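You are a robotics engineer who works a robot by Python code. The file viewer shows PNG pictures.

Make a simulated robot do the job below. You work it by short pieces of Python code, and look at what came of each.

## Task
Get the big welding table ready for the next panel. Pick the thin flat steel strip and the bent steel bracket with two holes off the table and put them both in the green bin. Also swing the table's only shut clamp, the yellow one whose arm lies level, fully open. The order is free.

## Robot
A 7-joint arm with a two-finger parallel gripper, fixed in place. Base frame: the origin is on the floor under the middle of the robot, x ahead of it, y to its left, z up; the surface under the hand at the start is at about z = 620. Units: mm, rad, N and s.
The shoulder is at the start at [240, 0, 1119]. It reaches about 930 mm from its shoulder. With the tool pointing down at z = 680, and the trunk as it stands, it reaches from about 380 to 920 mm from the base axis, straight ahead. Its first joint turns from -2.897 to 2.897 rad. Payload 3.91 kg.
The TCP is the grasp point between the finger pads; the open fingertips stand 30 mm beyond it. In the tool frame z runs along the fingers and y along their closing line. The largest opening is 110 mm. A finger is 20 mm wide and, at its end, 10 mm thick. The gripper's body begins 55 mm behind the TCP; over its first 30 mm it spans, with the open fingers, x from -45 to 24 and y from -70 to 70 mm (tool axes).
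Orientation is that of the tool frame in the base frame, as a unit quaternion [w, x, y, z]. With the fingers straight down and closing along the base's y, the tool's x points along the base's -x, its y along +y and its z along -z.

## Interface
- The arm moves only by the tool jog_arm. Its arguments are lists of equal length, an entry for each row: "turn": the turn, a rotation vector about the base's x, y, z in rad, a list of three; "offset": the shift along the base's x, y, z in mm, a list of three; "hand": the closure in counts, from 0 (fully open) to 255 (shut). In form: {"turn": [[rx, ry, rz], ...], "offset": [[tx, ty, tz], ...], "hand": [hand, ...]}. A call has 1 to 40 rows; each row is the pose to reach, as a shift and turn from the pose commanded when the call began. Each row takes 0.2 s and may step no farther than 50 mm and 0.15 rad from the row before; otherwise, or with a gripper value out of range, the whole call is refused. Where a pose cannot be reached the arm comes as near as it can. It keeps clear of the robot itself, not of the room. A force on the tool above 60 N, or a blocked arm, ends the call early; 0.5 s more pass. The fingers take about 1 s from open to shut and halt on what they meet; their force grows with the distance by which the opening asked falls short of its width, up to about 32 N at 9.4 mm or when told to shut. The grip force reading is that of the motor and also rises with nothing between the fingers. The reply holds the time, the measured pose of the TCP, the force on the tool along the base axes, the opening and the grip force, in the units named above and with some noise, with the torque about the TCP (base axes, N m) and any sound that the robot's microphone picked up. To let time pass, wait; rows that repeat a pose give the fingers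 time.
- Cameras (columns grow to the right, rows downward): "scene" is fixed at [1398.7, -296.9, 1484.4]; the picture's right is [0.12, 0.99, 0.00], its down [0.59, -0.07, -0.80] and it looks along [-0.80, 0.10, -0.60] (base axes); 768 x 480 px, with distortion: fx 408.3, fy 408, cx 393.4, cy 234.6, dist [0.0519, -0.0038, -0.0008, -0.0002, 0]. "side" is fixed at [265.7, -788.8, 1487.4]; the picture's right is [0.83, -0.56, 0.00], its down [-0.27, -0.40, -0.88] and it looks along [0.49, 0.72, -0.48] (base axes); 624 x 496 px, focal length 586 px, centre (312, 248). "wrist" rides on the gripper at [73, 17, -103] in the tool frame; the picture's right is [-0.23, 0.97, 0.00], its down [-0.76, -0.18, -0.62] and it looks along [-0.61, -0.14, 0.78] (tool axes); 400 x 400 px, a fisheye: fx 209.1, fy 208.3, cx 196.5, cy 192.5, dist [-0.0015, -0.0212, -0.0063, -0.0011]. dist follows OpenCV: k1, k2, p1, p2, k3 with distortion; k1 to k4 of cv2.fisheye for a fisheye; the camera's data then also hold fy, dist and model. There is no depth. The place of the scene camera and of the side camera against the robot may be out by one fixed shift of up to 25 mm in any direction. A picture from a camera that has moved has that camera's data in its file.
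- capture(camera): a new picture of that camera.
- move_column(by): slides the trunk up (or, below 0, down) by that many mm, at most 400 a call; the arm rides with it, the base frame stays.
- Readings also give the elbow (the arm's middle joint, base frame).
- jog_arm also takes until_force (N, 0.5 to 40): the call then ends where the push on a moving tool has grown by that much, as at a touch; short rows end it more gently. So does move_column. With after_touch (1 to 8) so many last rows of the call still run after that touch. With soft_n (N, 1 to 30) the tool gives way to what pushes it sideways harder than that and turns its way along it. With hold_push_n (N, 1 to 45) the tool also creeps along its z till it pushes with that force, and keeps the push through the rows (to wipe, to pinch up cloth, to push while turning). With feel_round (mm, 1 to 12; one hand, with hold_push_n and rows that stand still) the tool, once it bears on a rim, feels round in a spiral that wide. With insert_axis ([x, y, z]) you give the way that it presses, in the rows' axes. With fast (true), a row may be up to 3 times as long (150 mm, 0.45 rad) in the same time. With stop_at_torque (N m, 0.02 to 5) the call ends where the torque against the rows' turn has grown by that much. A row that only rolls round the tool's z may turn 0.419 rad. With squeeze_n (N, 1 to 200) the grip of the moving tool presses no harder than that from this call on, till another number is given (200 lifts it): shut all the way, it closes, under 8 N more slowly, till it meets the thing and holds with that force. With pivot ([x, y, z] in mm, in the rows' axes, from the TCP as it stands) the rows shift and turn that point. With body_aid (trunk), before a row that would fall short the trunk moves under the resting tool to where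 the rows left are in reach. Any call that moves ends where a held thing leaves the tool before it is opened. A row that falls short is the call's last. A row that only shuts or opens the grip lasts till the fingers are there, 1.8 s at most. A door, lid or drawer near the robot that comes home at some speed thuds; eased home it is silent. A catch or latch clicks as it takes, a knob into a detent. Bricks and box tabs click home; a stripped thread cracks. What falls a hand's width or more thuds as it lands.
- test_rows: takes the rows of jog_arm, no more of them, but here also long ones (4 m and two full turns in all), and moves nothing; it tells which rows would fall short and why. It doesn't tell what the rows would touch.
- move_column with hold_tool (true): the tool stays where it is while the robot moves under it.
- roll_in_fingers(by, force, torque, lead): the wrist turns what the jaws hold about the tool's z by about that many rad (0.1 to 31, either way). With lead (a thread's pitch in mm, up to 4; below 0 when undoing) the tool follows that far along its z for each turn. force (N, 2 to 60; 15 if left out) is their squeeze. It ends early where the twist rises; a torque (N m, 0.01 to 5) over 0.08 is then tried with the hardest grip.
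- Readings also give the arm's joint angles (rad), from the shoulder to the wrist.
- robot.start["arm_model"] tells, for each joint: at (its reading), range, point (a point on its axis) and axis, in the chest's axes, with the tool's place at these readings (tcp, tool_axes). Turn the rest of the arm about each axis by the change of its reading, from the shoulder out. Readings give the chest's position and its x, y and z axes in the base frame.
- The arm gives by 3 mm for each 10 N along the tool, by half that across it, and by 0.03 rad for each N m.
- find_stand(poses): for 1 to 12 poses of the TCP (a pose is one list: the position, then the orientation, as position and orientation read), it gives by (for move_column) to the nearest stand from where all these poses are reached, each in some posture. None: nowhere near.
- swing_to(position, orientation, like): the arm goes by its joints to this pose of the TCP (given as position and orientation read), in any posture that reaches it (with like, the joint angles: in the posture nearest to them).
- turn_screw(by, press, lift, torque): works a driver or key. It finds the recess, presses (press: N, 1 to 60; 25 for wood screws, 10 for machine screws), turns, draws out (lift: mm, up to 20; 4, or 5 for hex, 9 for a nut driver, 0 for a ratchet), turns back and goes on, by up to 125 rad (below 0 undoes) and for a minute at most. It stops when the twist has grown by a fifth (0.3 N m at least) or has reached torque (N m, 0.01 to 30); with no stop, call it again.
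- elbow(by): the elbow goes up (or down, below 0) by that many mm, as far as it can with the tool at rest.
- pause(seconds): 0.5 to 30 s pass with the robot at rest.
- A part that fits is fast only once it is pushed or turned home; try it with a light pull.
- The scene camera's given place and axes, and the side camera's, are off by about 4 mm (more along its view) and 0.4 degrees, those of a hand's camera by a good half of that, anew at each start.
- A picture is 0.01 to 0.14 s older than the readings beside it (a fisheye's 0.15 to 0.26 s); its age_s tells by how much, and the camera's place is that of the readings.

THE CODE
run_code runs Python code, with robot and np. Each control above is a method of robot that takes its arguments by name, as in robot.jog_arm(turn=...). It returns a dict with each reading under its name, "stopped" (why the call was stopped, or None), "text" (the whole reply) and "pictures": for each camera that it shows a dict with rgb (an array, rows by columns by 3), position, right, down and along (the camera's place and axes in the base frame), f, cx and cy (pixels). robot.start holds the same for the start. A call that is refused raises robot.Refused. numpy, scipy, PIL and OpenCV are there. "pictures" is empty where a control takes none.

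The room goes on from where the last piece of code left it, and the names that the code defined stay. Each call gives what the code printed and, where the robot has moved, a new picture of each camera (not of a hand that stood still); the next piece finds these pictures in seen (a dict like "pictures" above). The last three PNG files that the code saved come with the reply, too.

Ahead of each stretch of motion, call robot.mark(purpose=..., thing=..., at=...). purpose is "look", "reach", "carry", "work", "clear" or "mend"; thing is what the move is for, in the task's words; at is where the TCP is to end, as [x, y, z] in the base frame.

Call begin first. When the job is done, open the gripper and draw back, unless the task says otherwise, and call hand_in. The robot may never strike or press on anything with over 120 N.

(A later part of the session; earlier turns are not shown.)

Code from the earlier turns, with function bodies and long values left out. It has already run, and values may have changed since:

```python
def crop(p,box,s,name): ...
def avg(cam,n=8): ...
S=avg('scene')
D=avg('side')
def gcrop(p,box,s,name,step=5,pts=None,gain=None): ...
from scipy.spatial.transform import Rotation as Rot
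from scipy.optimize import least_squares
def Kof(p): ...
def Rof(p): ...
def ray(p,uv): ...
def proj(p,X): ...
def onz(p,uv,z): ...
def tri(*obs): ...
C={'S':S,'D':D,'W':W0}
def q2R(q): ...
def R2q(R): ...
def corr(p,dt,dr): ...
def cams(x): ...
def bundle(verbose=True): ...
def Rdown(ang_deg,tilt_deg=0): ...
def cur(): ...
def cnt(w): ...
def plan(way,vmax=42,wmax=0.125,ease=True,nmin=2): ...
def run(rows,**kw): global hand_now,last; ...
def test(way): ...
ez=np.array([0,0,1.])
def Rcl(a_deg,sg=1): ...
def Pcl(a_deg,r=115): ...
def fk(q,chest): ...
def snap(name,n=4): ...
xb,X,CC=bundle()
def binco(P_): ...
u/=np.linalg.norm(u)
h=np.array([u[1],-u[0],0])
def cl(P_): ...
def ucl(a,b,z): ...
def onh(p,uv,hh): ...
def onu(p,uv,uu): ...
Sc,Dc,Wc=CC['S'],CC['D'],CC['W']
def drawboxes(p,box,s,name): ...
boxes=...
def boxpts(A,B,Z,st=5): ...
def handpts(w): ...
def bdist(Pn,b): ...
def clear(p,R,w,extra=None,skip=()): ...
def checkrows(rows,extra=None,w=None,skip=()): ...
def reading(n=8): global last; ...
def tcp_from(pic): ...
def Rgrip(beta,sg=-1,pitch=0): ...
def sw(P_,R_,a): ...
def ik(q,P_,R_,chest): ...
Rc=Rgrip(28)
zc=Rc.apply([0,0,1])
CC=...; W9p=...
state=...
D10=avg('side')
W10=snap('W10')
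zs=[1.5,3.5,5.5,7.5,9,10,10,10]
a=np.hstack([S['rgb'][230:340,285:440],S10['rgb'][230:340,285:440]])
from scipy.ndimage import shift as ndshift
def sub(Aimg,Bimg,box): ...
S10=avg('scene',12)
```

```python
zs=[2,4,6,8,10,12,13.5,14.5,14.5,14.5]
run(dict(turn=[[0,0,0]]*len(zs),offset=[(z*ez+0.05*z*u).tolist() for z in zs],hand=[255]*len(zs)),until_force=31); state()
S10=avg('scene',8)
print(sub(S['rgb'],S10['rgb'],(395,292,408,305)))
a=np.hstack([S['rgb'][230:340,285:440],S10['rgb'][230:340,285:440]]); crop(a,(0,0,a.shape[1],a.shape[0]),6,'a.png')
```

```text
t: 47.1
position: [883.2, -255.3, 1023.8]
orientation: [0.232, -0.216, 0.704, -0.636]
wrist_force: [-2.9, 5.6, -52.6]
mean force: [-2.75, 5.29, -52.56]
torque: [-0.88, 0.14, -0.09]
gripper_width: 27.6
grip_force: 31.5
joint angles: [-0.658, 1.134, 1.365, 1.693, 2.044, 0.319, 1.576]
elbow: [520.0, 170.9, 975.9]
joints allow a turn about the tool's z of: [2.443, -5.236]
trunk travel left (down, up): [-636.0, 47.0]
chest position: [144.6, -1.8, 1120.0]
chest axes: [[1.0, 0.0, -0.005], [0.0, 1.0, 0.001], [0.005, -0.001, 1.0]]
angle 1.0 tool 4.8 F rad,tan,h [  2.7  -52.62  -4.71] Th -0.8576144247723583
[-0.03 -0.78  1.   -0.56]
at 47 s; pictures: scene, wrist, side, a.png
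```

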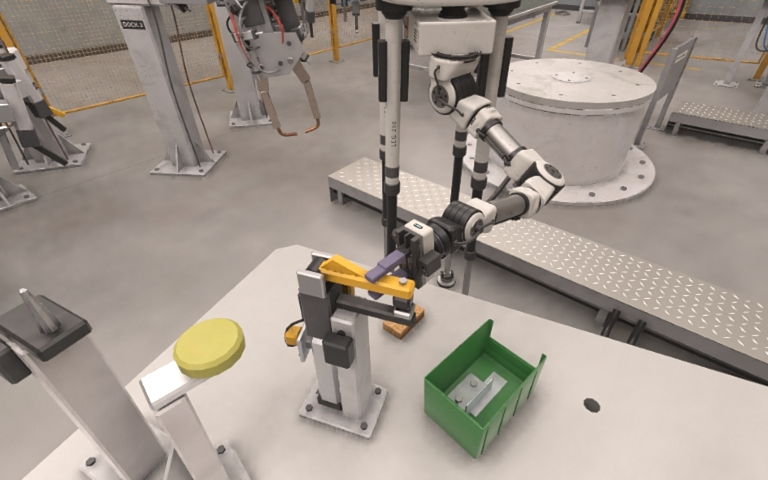

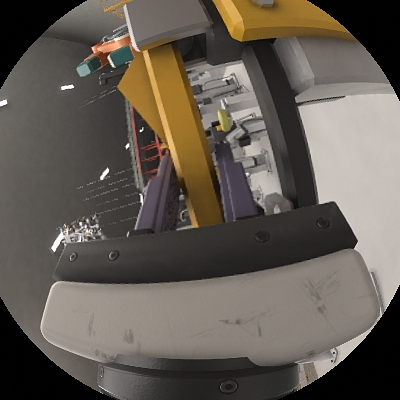

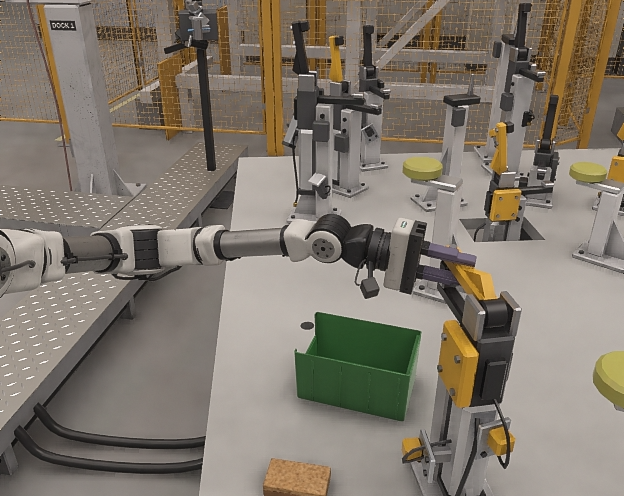

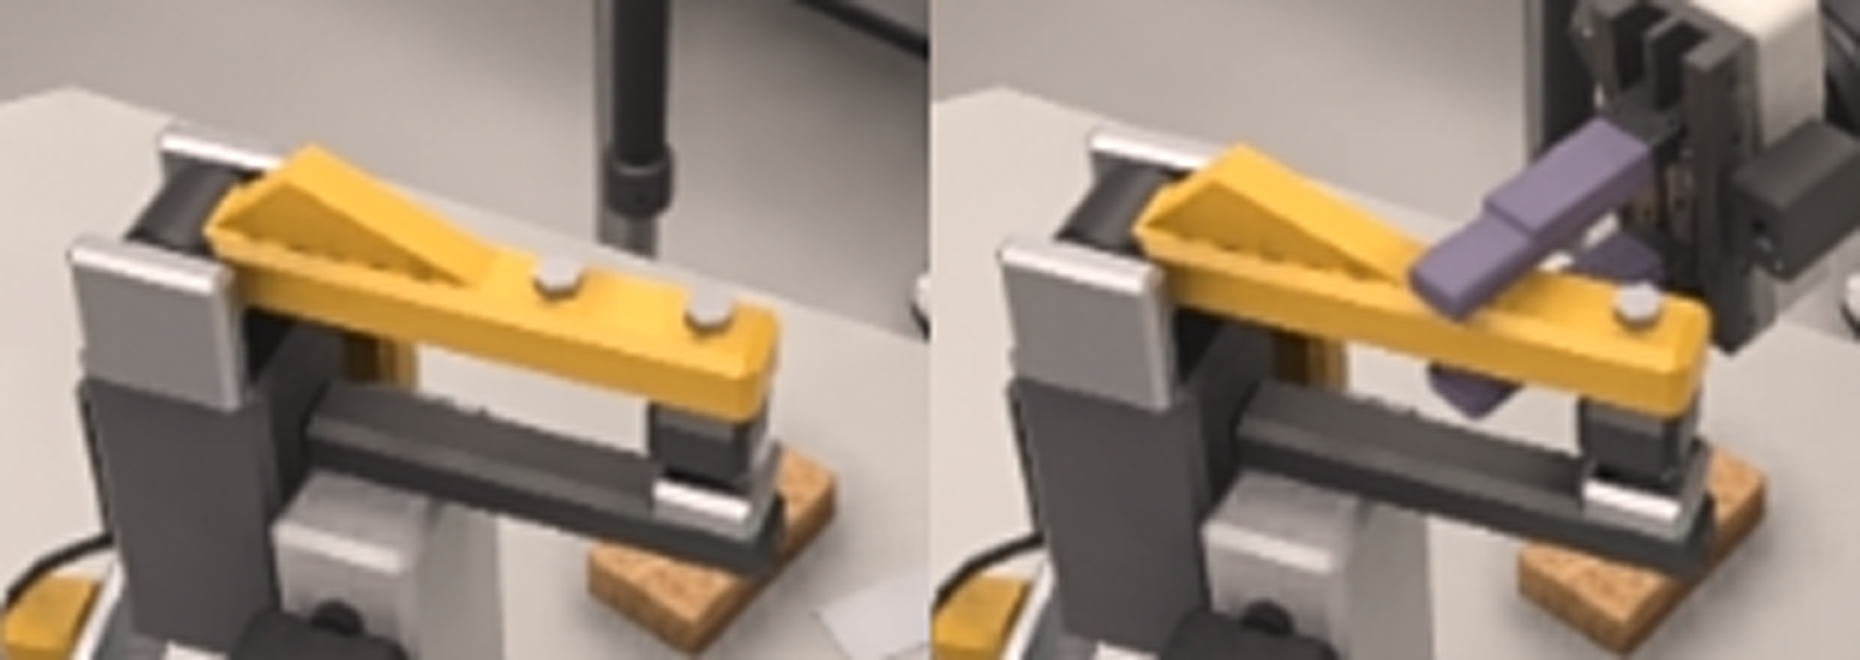

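```python
S11=avg('scene',12); D11=avg('side',12); W11=snap('W11',8)
for nm,bx in(('bolt1',(397,280,409,290)),('tip',(395,290,408,301)),('ridge',(324,261,350,278))):
    print(nm,sub(S['rgb'],S11['rgb'],bx))
for nm,bx in(('ridge',(474,270,494,292)),):
    print(nm,sub(D['rgb'],D11['rgb'],bx),sub(D['rgb'],D10['rgb'],bx))
print(proj(Sc,[X['bolt1'],sw(X['bolt1'],Rc,1)[0]]))
gcrop(W11,(70,0,330,250),5,'c.png',10)
a=np.hstack([S['rgb'][270:330,380:425],S11['rgb'][270:330,380:425]]); crop(a,(0,0,a.shape[1],a.shape[0]),16,'a.png')
gcrop(W9p,(180,140,300,225),11,'b.png',10,gain=(90,1.8))
```

```text
bolt1 [-0.19 -0.77  1.   -1.46]
tip [-0.04 -0.78  1.   -0.8 ]
ridge [-0.05 -0.16  1.    0.41]
ridge [ 0.11 -0.23  1.01 -0.61] [-0.01 -0.09  1.01  0.08]
[[402.55 280.44]
 [402.34 279.16]]
at 47 s; pictures: c.png, a.png, b.png
```

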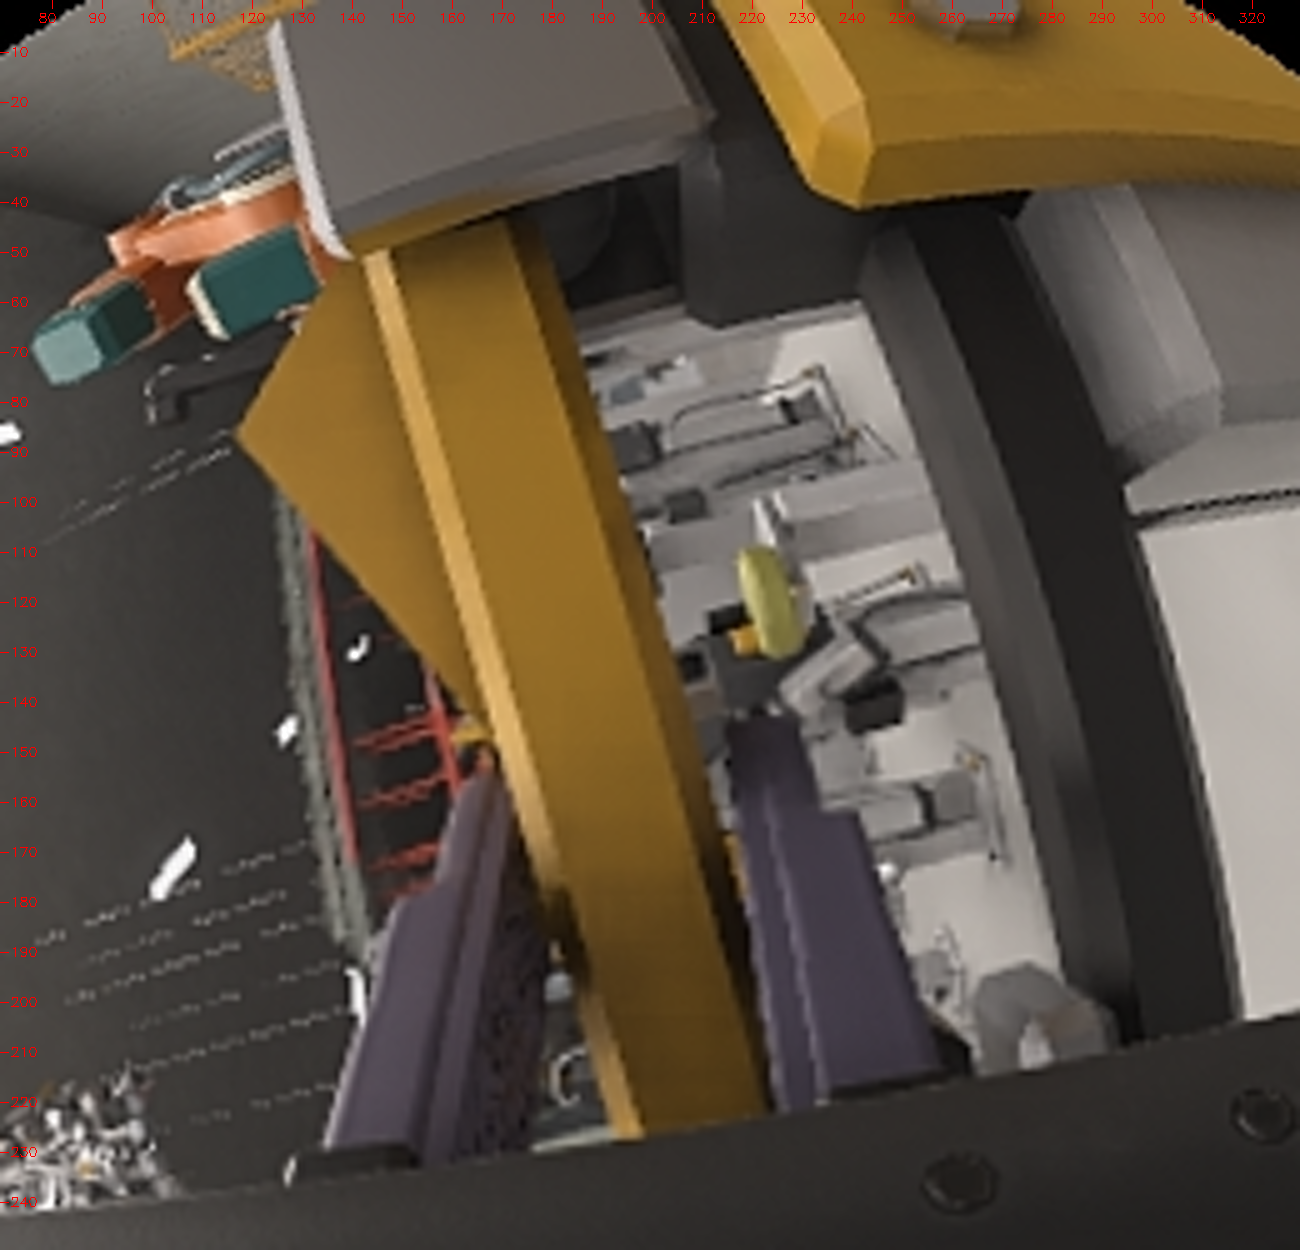

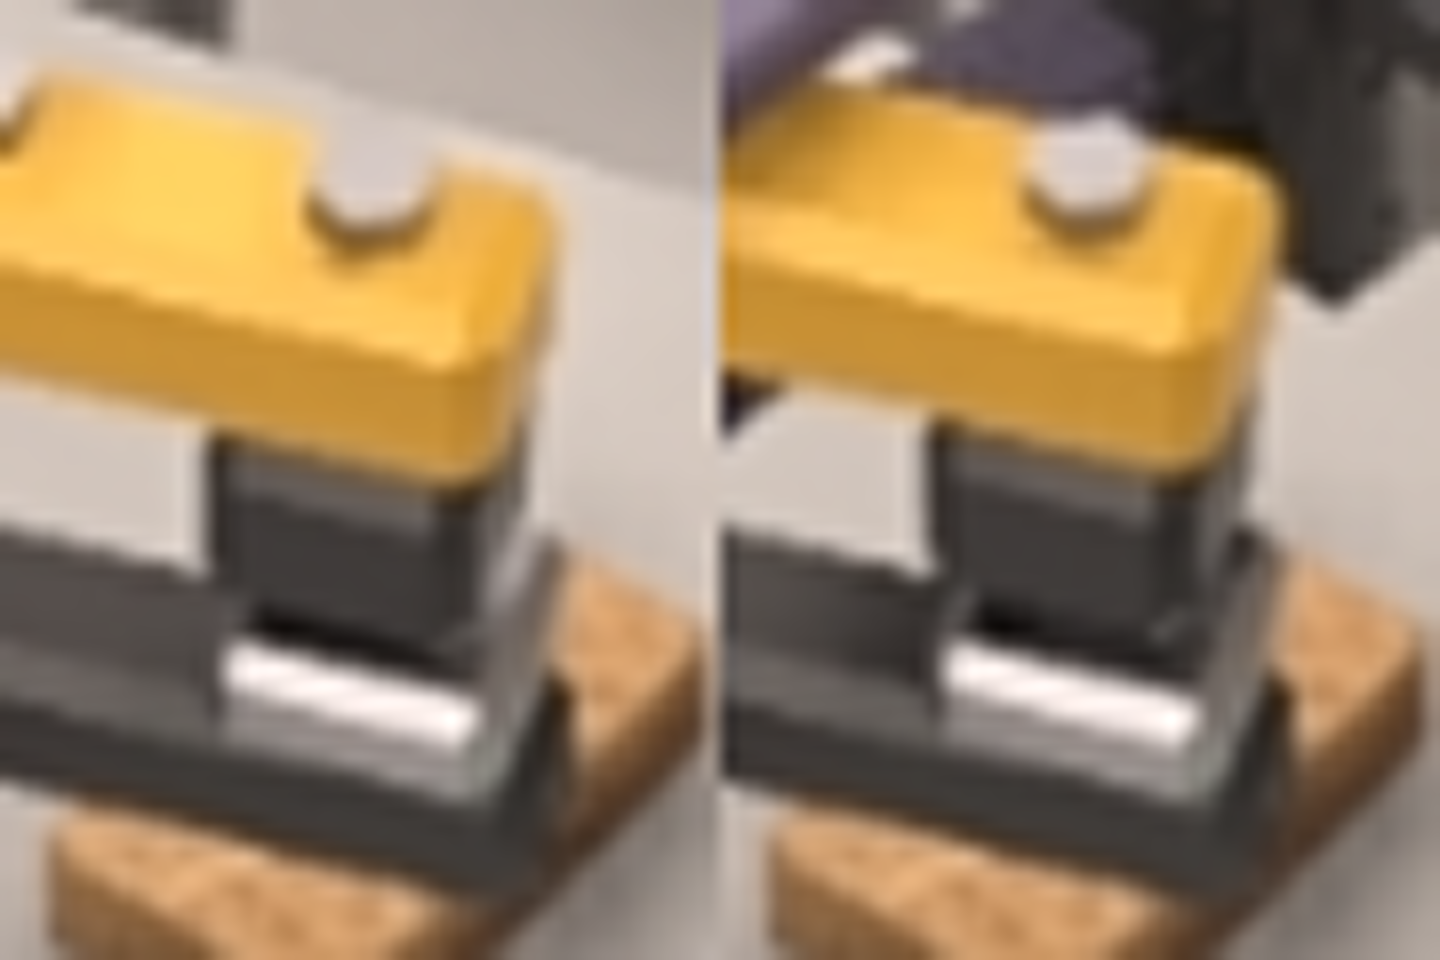

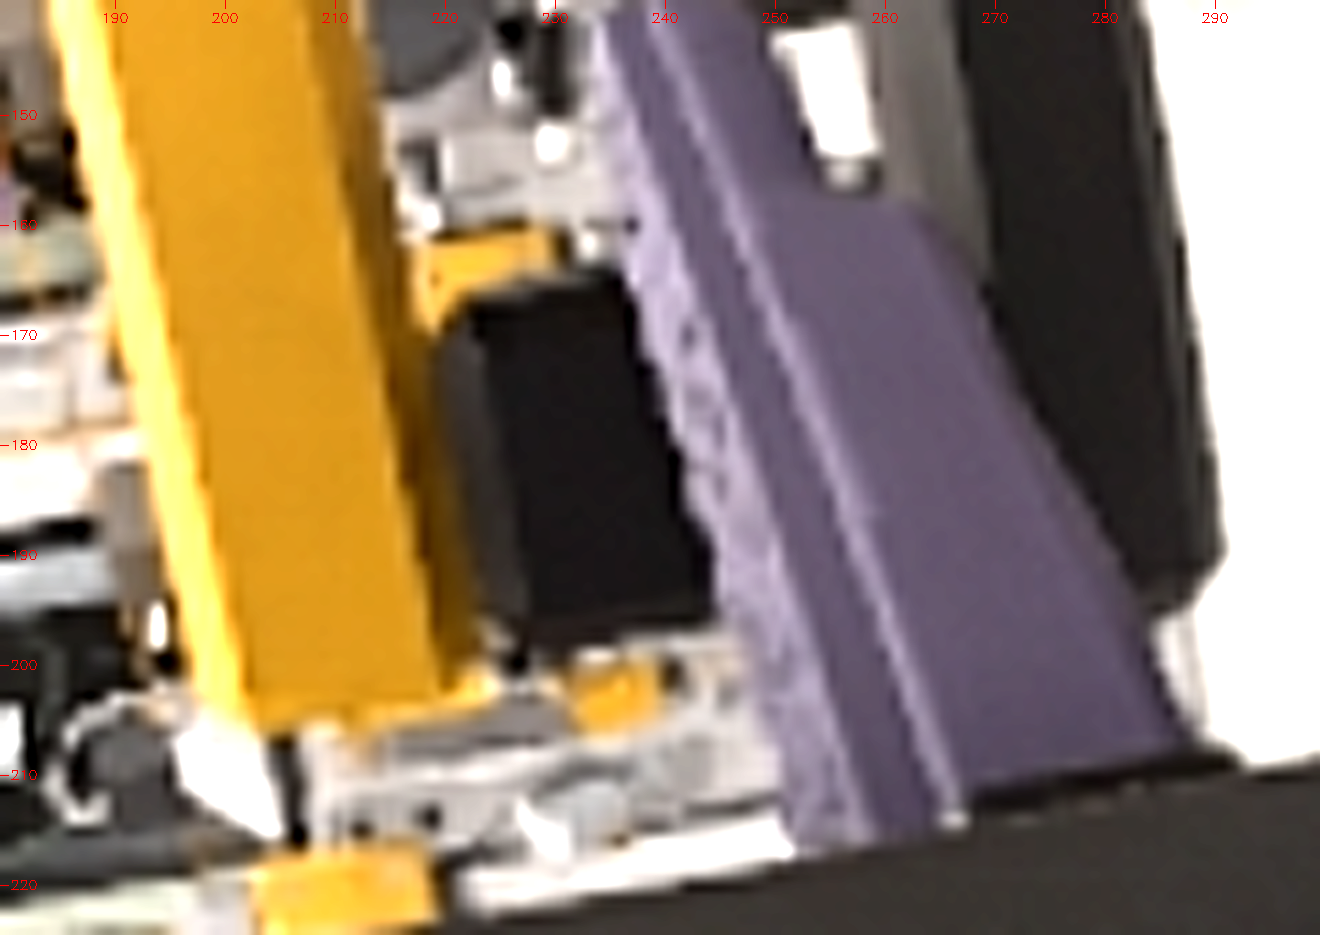

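```python
last=robot.pause(seconds=3); print(last['text']); state()
S12=avg('scene',12)
for nm,bx in(('bolt1',(397,280,409,290)),('tip',(395,290,408,301)),('ridge',(324,261,350,278))):
    print(nm,sub(S['rgb'],S12['rgb'],bx))
```

```text
t: 50.1
position: [883.3, -255.3, 1023.9]
orientation: [0.233, -0.218, 0.704, -0.634]
wrist_force: [-2.9, 5.7, -51.0]
mean force: [-2.48, 4.89, -51.95]
torque: [-0.87, 0.17, -0.01]
gripper_width: 27.4
grip_force: 32.0
joint angles: [-0.656, 1.129, 1.361, 1.693, 2.054, 0.325, 1.569]
elbow: [521.8, 172.8, 974.8]
trunk travel left (down, up): [-636.0, 47.0]
chest position: [144.5, -1.8, 1120.1]
chest axes: [[1.0, 0.0, -0.0049], [0.0, 1.0, 0.001], [0.0049, -0.001, 1.0]]
angle 1.1 tool 4.9 F rad,tan,h [  2.42 -52.01  -4.3 ] Th -0.861114113490694
bolt1 [-0.21 -0.79  0.99 -1.3 ]
tip [ 0.09 -0.81  1.   -0.82]
ridge [-0.06 -0.19  1.    0.5 ]
at 50 s; pictures: scene, wrist, side
```

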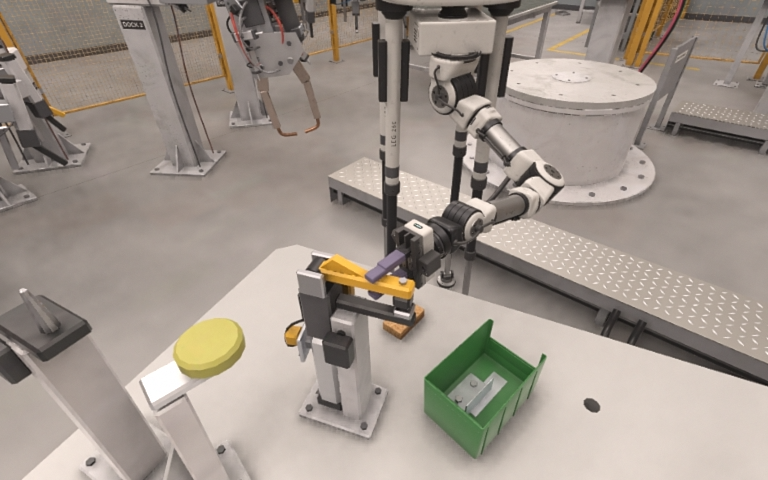

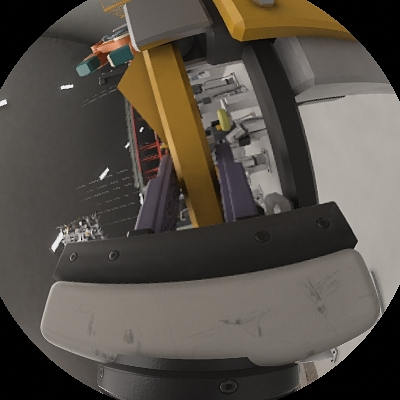

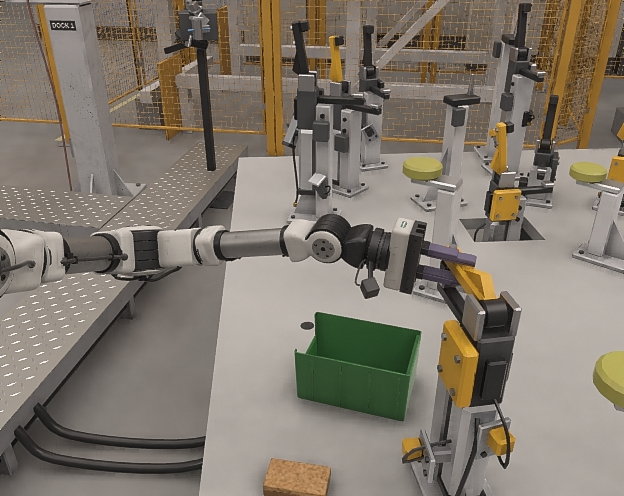

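```python
zs=[0.7,1.4,2,2.5,2.5,2.5]
run(dict(turn=[[0,0,0]]*len(zs),offset=[(z*ez-0.3*z*h).tolist() for z in zs],hand=[255]*len(zs))); state()
S12=avg('scene',12)
for nm,bx in(('bolt1',(397,280,409,290)),('tip',(395,290,408,301)),('ridge',(324,261,350,278))):
    print(nm,sub(S['rgb'],S12['rgb'],bx))
```

```text
t: 51.4
position: [883.3, -255.3, 1024.1]
orientation: [0.231, -0.218, 0.706, -0.633]
wrist_force: [-3.5, 5.2, -56.4]
mean force: [-4.48, 5.0, -57.39]
torque: [-0.81, 0.2, 0.01]
gripper_width: 27.6
grip_force: 32.1
joint angles: [-0.656, 1.131, 1.36, 1.695, 2.054, 0.332, 1.566]
elbow: [519.0, 172.7, 974.7]
joints allow a turn about the tool's z of: [2.443, -5.236]
trunk travel left (down, up): [-636.0, 47.0]
chest position: [144.8, -1.9, 1120.0]
chest axes: [[1.0, 0.0, -0.0053], [0.0, 1.0, 0.0011], [0.0053, -0.0011, 1.0]]
angle 1.2 tool 4.9 F rad,tan,h [  1.48 -57.43  -6.16] Th -0.819220859182764
bolt1 [-0.22 -0.82  0.99 -0.72]
tip [ 0.05 -0.86  1.   -0.82]
ridge [-0.07 -0.2   1.    0.57]
at 51 s; pictures: scene, wrist, side
```

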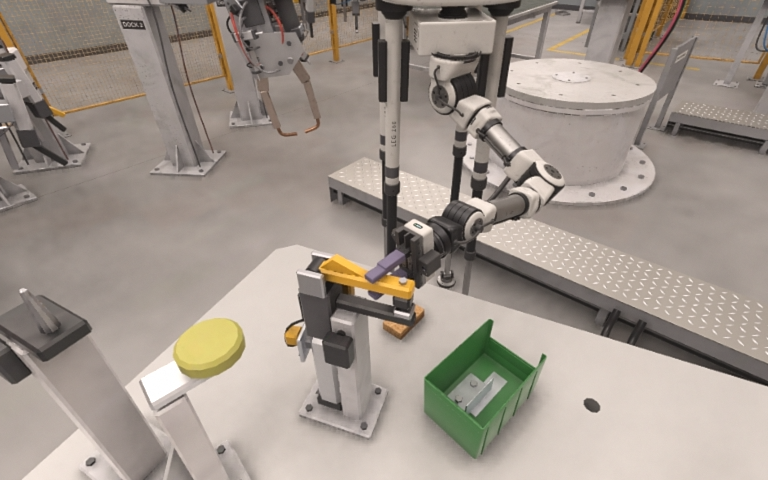

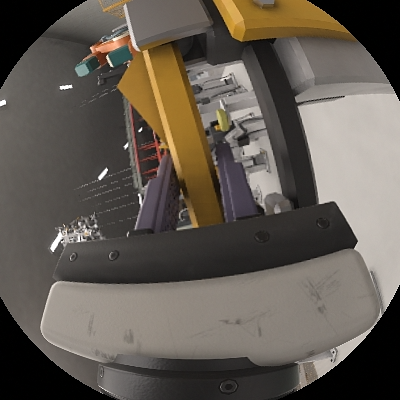

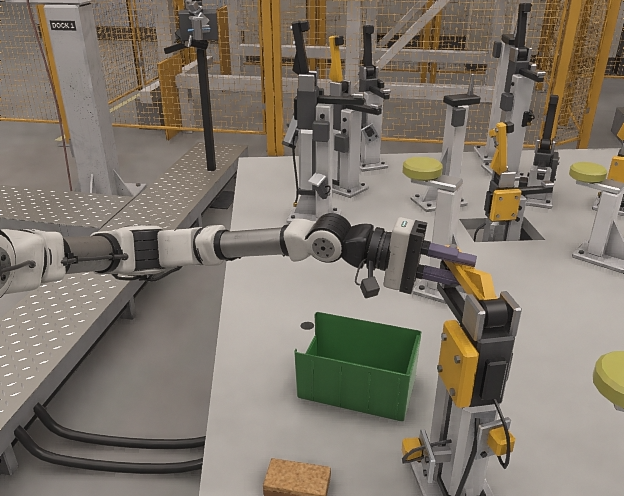

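```python
p,R=cur()
Wk=CC['W9']
for n,uv,hh in(('pad in',(223.5,169),-13),('pad out',(227.5,197),-13),('pad out2',(236,197.5),-10),('arm end',(210,205.5),-11),('arm end face',(210,203.5),-15)): print(n,onh(Wk,uv,hh))
for n,uv,hh in(('pad in',(392.6,302),11),('pad out',(410,304),11),('pad bot',(400,308.7),13),('blk top',(400,311),15),('blk in',(393.5,313),15),('blk out',(410,317),15),('arm end',(411.3,295),12),('arm end2',(414.3,285),-11)): print(n,onh(Sc,uv,hh))
boxes.update({'arm':((10,169),(-15,15),(1012,1037)),'pad':((138,166),(-13,13),(985,1012)),'blk':((138,168),(-17,17),(970,985)),'ridge':((10,85),(-9,9),(1034,1060))})
def Rend(pitch,yaw=0):
    R_=Rot.from_matrix(np.array([ez,-u,h]).T)
    return Rot.from_rotvec(-ez*np.radians(yaw))*Rot.from_rotvec(u*np.radians(pitch))*R_
for pit in(0,10,15,20,25):
    Re=Rend(pit); ze=Re.apply([0,0,1]); ge=ucl(152,0,998)-18*ze
    way=[(p-45*zc,Rc),(ge-40*ze,Re),(ge,Re)]+[sw(ge,Re,a) for a in(20,40,60,80,100,110)]
    print(pit,ze,clear(ge,Re,50),test([(w[0]-[0,0,29],w[1]) for w in way])['text'])
```

```text
pad in [ 136.56  -13.   1007.68]
pad out [ 161.33  -13.   1008.66]
pad out2 [ 163.84  -10.   1001.29]
arm end [ 166.7   -11.   1025.37]
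arm end face [ 163.88  -15.   1024.65]
pad in [138.8   11.   995.92]
pad out [ 168.59   11.   1000.98]
pad bot [152.33  13.   986.57]
blk top [152.99  15.   983.35]
blk in [141.69  15.   974.69]
blk out [170.41  15.   974.92]
arm end [ 170.47   12.   1023.  ]
arm end2 [ 168.9   -11.   1023.46]
0 [ 0.91 -0.42 -0.  ] [(4.0, 'fing', 'arm'), (9.3, 'fing', 'blk'), (11.0, 'fing', 'pad')] would fall short: row 4, 5, 6, 7, 8, 9 (row 4: joint 5 at its end (1 is at the shoulder); short by 24.0 mm and 0.157 rad; another posture of the arm reaches the last pose; with body_aid the robot looks for a place from which the rows are in reach)
10 [ 0.89 -0.41 -0.17] [(0.8, 'fing', 'arm'), (9.1, 'fing', 'blk'), (11.0, 'fing', 'pad')] would fall short: row 2, 3, 4, 5, 6, 7, 8, 9 (row 2: joint 5 at its end (1 is at the shoulder); short by 2.0 mm and 0.262 rad; another posture of the arm reaches the last pose; with body_aid the robot looks for a place from which the rows are in reach)
15 [ 0.88 -0.4  -0.26] [(-0.5, 'fing', 'arm'), (9.0, 'fing', 'blk'), (11.0, 'fing', 'pad')] would fall short: row 2, 3, 4, 5, 6, 7, 8, 9 (row 2: joint 5 at its end (1 is at the shoulder); short by 3.0 mm and 0.384 rad; another posture of the arm reaches the last pose; with body_aid the robot looks for a place from which the rows are in reach)
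20 [ 0.85 -0.39 -0.34] [(-1.8, 'fing', 'arm'), (9.0, 'fing', 'blk'), (11.0, 'fing', 'pad')] would fall short: row 2 (row 2: joint 5 at its end (1 is at the shoulder); short by 3.0 mm and 0.454 rad; another posture of the arm reaches the last pose; with body_aid the robot looks for a place from which the rows are in reach)
25 [ 0.82 -0.38 -0.42] [(-3.3, 'fing', 'arm'), (9.0, 'fing', 'blk'), (11.0, 'fing', 'pad')] every row is in reach
at 51 s; pictures: scene, wrist, side
```

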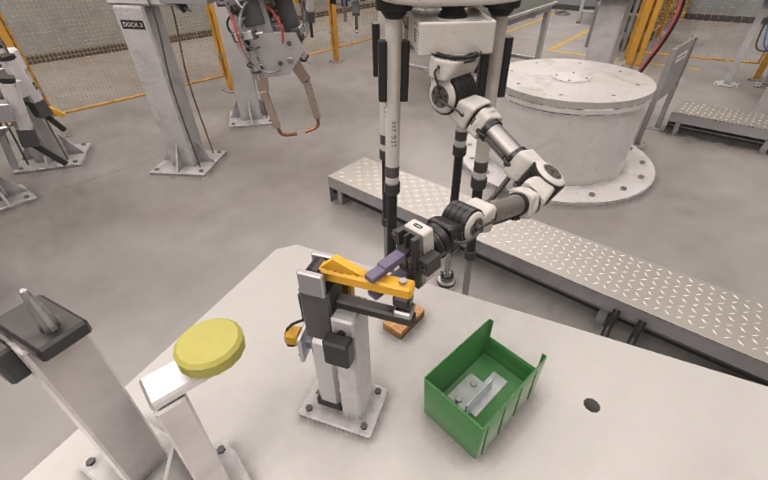

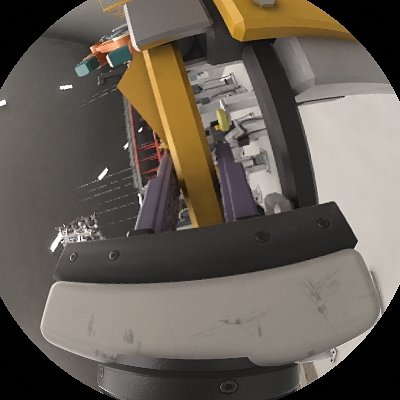

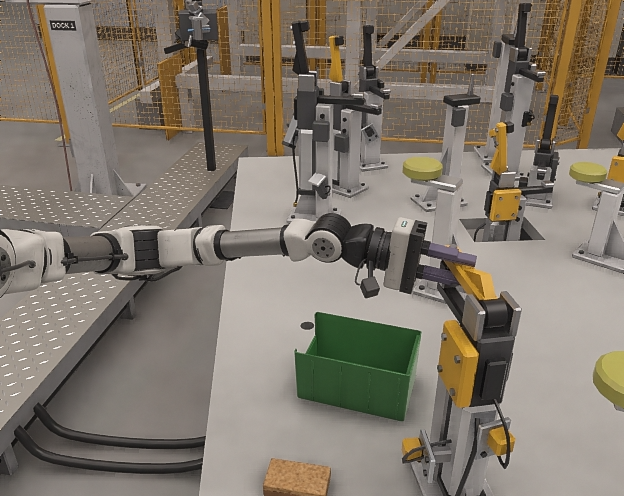

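```python
def Rend2(beta):
    b=np.radians(beta); z=np.cos(b)*h-np.sin(b)*u
    return Rot.from_matrix(np.array([ez,np.cross(z,ez),z]).T)
Re=Rend2(26); ze=Re.apply([0,0,1]); ge=ucl(152,0,999)-15*ze
way=[(p-45*zc,Rc),(ge-35*ze,Re),(ge,Re)]+[sw(ge,Re,a) for a in(20,40,60,80,100,110)]
tr=test([(w[0]-[0,0,29],w[1]) for w in way])['text']; print(clear(ge,Re,58),tr)
robot.mark(purpose='mend',thing='arm of the shut yellow clamp: grip anew at its end for a longer lever',at=[float(v) for v in ge])
fr=[.15,.45,.8,1,1]
run(dict(turn=[(-h*np.radians(5.8)*f).tolist() for f in fr],offset=[(-28.5*f*ez).tolist() for f in fr],hand=[255]*4+[cnt(54)])); state()
S12=avg('scene',12)
for nm,bx in(('bolt1',(397,280,409,290)),('tip',(395,290,408,301)),('ridge',(324,261,350,278))):
    print(nm,sub(S['rgb'],S12['rgb'],bx))
print(cl(cur()[0]))
```

```text
[(3.0, 'fing', 'arm'), (8.4, 'fing', 'blk'), (10.7, 'fing', 'pad')] every row is in reach
t: 53.0
position: [880.3, -254.4, 1024.5]
orientation: [0.223, -0.227, 0.677, -0.664]
wrist_force: [-0.2, -0.6, 0.3]
torque: [-0.01, -0.01, -0.01]
gripper_width: 53.7
grip_force: 0.1
joint angles: [-0.66, 1.091, 1.367, 1.684, 2.028, 0.25, 1.58]
elbow: [517.5, 173.3, 962.2]
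joints allow a turn about the tool's z of: [2.443, -5.236]
trunk travel left (down, up): [-636.0, 47.0]
chest position: [139.6, -0.3, 1120.8]
chest axes: [[1.0, 0.0, -0.0003], [0.0, 1.0, 0.0], [0.0003, 0.0, 1.0]]
angle 1.4 tool 0.4 F rad,tan,h [-0.62  0.32  0.07] Th -0.004885829497390202
bolt1 [-0.03  0.01  0.99 -1.71]
tip [ 0.01 -0.    1.   -0.34]
ridge [-0.06 -0.02  1.    0.38]
[ 115.67  -16.07 1024.5 ]
at 53 s; pictures: scene, wrist, side
```

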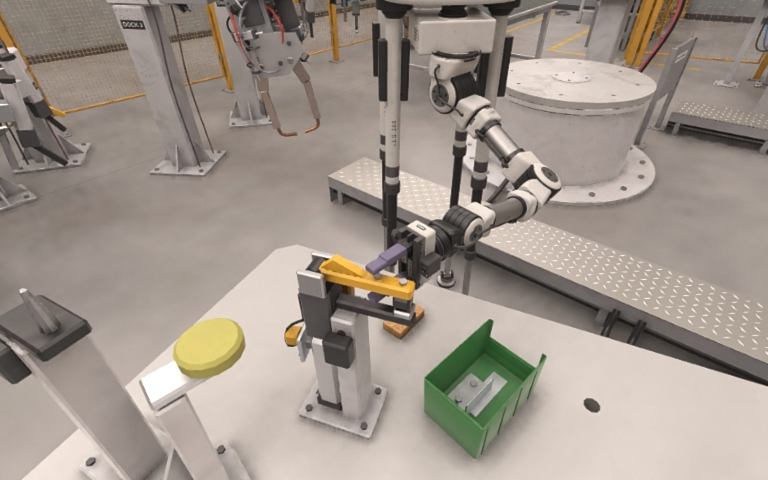

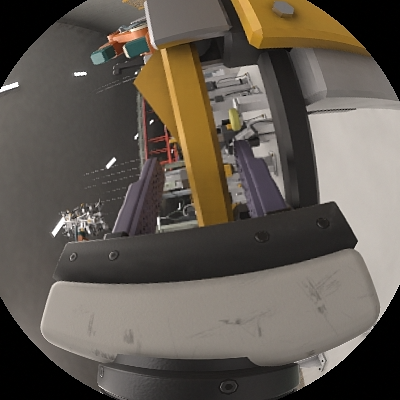

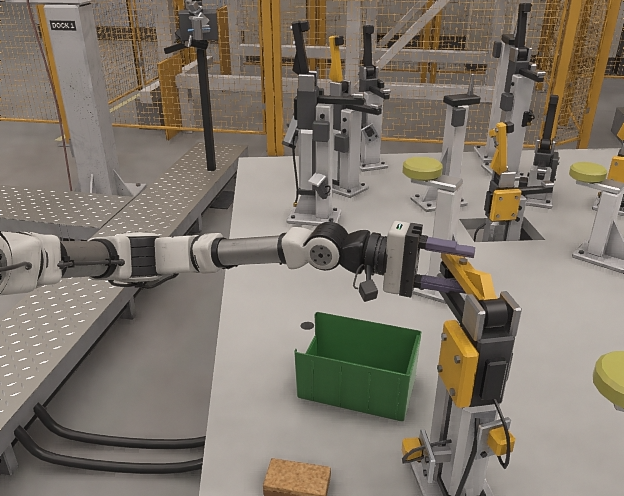

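```python
p,R=cur()
ge=ucl(152,0,997.5)-15*ze
def mix(Ra,Rb_,f): return Rot.from_rotvec((Rb_*Ra.inv()).as_rotvec()*f)*Ra
way=[(p-30*zc-4*h,R,cnt(54)),(ucl(146,-64,1020),mix(R,Re,.15),cnt(55)),(ucl(175,-63,999),mix(R,Re,.9),cnt(60)),(ge-46*ze,Re,cnt(60))]
rows=plan(way,vmax=22,wmax=.135)
checkrows(rows); tr=robot.test_rows(**rows)['text']; print(tr)
mn=min(clear(p+o,Rot.from_rotvec(t)*R,110*(1-hd/255))[0][0] for t,o,hd in zip(rows['turn'],rows['offset'],rows['hand']))
if 'every row' in tr and mn>5:
    run(rows)
    W13=snap('W13'); C['S13']=avg('scene'); C['D13']=avg('side'); CC=cams(xb)
    drawboxes(CC['W13'],(90,60,330,260),6,'a.png')
    p,R=cur(); print(cl(p),cl(ge-46*ze))
    tp=p+R.apply([[sx*10,sy*y,30] for sx in(-1,1) for sy in (-1,1) for y in (30,40)])
    gcrop(CC['S13'],(360,250,460,335),12,'b.png',10,pts=proj(CC['S13'],tp))
    gcrop(CC['D13'],(385,235,485,320),12,'c.png',10,pts=proj(CC['D13'],tp))
```

```text
[ 875. -249. 1024.] 130 [(9.6, 'fing', 'blk'), (10.2, 'fing', 'ridge'), (10.6, 'fing', 'jaw')]
[ 865. -237. 1024.] 130 [(12.1, 'fing', 'blk'), (13.5, 'fing', 'pad'), (13.9, 'fing', 'arm')]
[ 856. -223. 1024.] 130 [(12.0, 'fing', 'blk'), (13.5, 'fing', 'pad'), (13.7, 'fing', 'arm')]
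[ 850. -210. 1021.] 128 [(15.9, 'fing', 'arm'), (17.7, 'fing', 'blk'), (19.2, 'fing', 'jaw')]
[ 850. -204. 1019.] 127 [(15.8, 'fing', 'arm'), (21.8, 'fing', 'blk'), (23.0, 'fing', 'jaw')]
[ 850. -199. 1016.] 126 [(15.2, 'fing', 'arm'), (24.7, 'fing', 'blk'), (26.2, 'fing', 'jaw')]
[ 850. -195. 1014.] 125 [(13.6, 'fing', 'arm'), (26.7, 'fing', 'pad'), (27.5, 'fing', 'blk')]
[ 851. -191. 1011.] 123 [(13.9, 'fing', 'arm'), (23.2, 'fing', 'pad'), (30.0, 'fing', 'blk')]
[ 853. -188. 1009.] 122 [(15.9, 'fing', 'arm'), (21.2, 'fing', 'pad'), (31.8, 'fing', 'blk')]
[ 854. -185. 1006.] 121 [(17.1, 'fing', 'arm'), (21.2, 'fing', 'pad'), (33.0, 'fing', 'blk')]
[ 856. -183. 1004.] 120 [(17.7, 'fing', 'arm'), (21.9, 'fing', 'pad'), (30.9, 'fing', 'blk')]
[ 858. -182. 1002.] 118 [(18.0, 'fing', 'arm'), (22.6, 'fing', 'pad'), (27.9, 'fing', 'blk')]
[ 860. -181. 1000.] 117 [(18.9, 'fing', 'arm'), (23.1, 'fing', 'pad'), (25.5, 'fing', 'blk')]
[ 863. -181.  999.] 116 [(20.2, 'fing', 'arm'), (23.7, 'fing', 'blk'), (23.7, 'fing', 'pad')]
[ 869. -181.  998.] 116 [(22.3, 'fing', 'arm'), (24.0, 'fing', 'blk'), (24.6, 'fing', 'jaw')]
[ 872. -181.  998.] 116 [(24.0, 'fing', 'arm'), (24.1, 'fing', 'blk'), (24.2, 'fing', 'jaw')]
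every row is in reach
t: 56.6
position: [872.2, -182.2, 999.8]
orientation: [0.304, 0.641, -0.302, 0.636]
wrist_force: [0.0, -0.4, -0.1]
torque: [-0.02, 0.01, 0.02]
gripper_width: 59.8
grip_force: 0.1
joint angles: [-0.761, 0.792, 1.162, 1.744, 1.799, 0.476, 0.492]
elbow: [457.0, 158.1, 878.1]
joints allow a turn about the tool's z of: [4.014, -3.665]
trunk travel left (down, up): [-636.0, 47.0]
chest position: [139.3, -0.3, 1120.8]
chest axes: [[1.0, 0.0, 0.0], [0.0, 1.0, 0.0], [0.0, 0.0, 1.0]]
[177.82 -53.69 999.8 ] [178.74 -54.83 997.5 ]
at 57 s; pictures: scene, wrist, side, a.png, b.png, c.png
```

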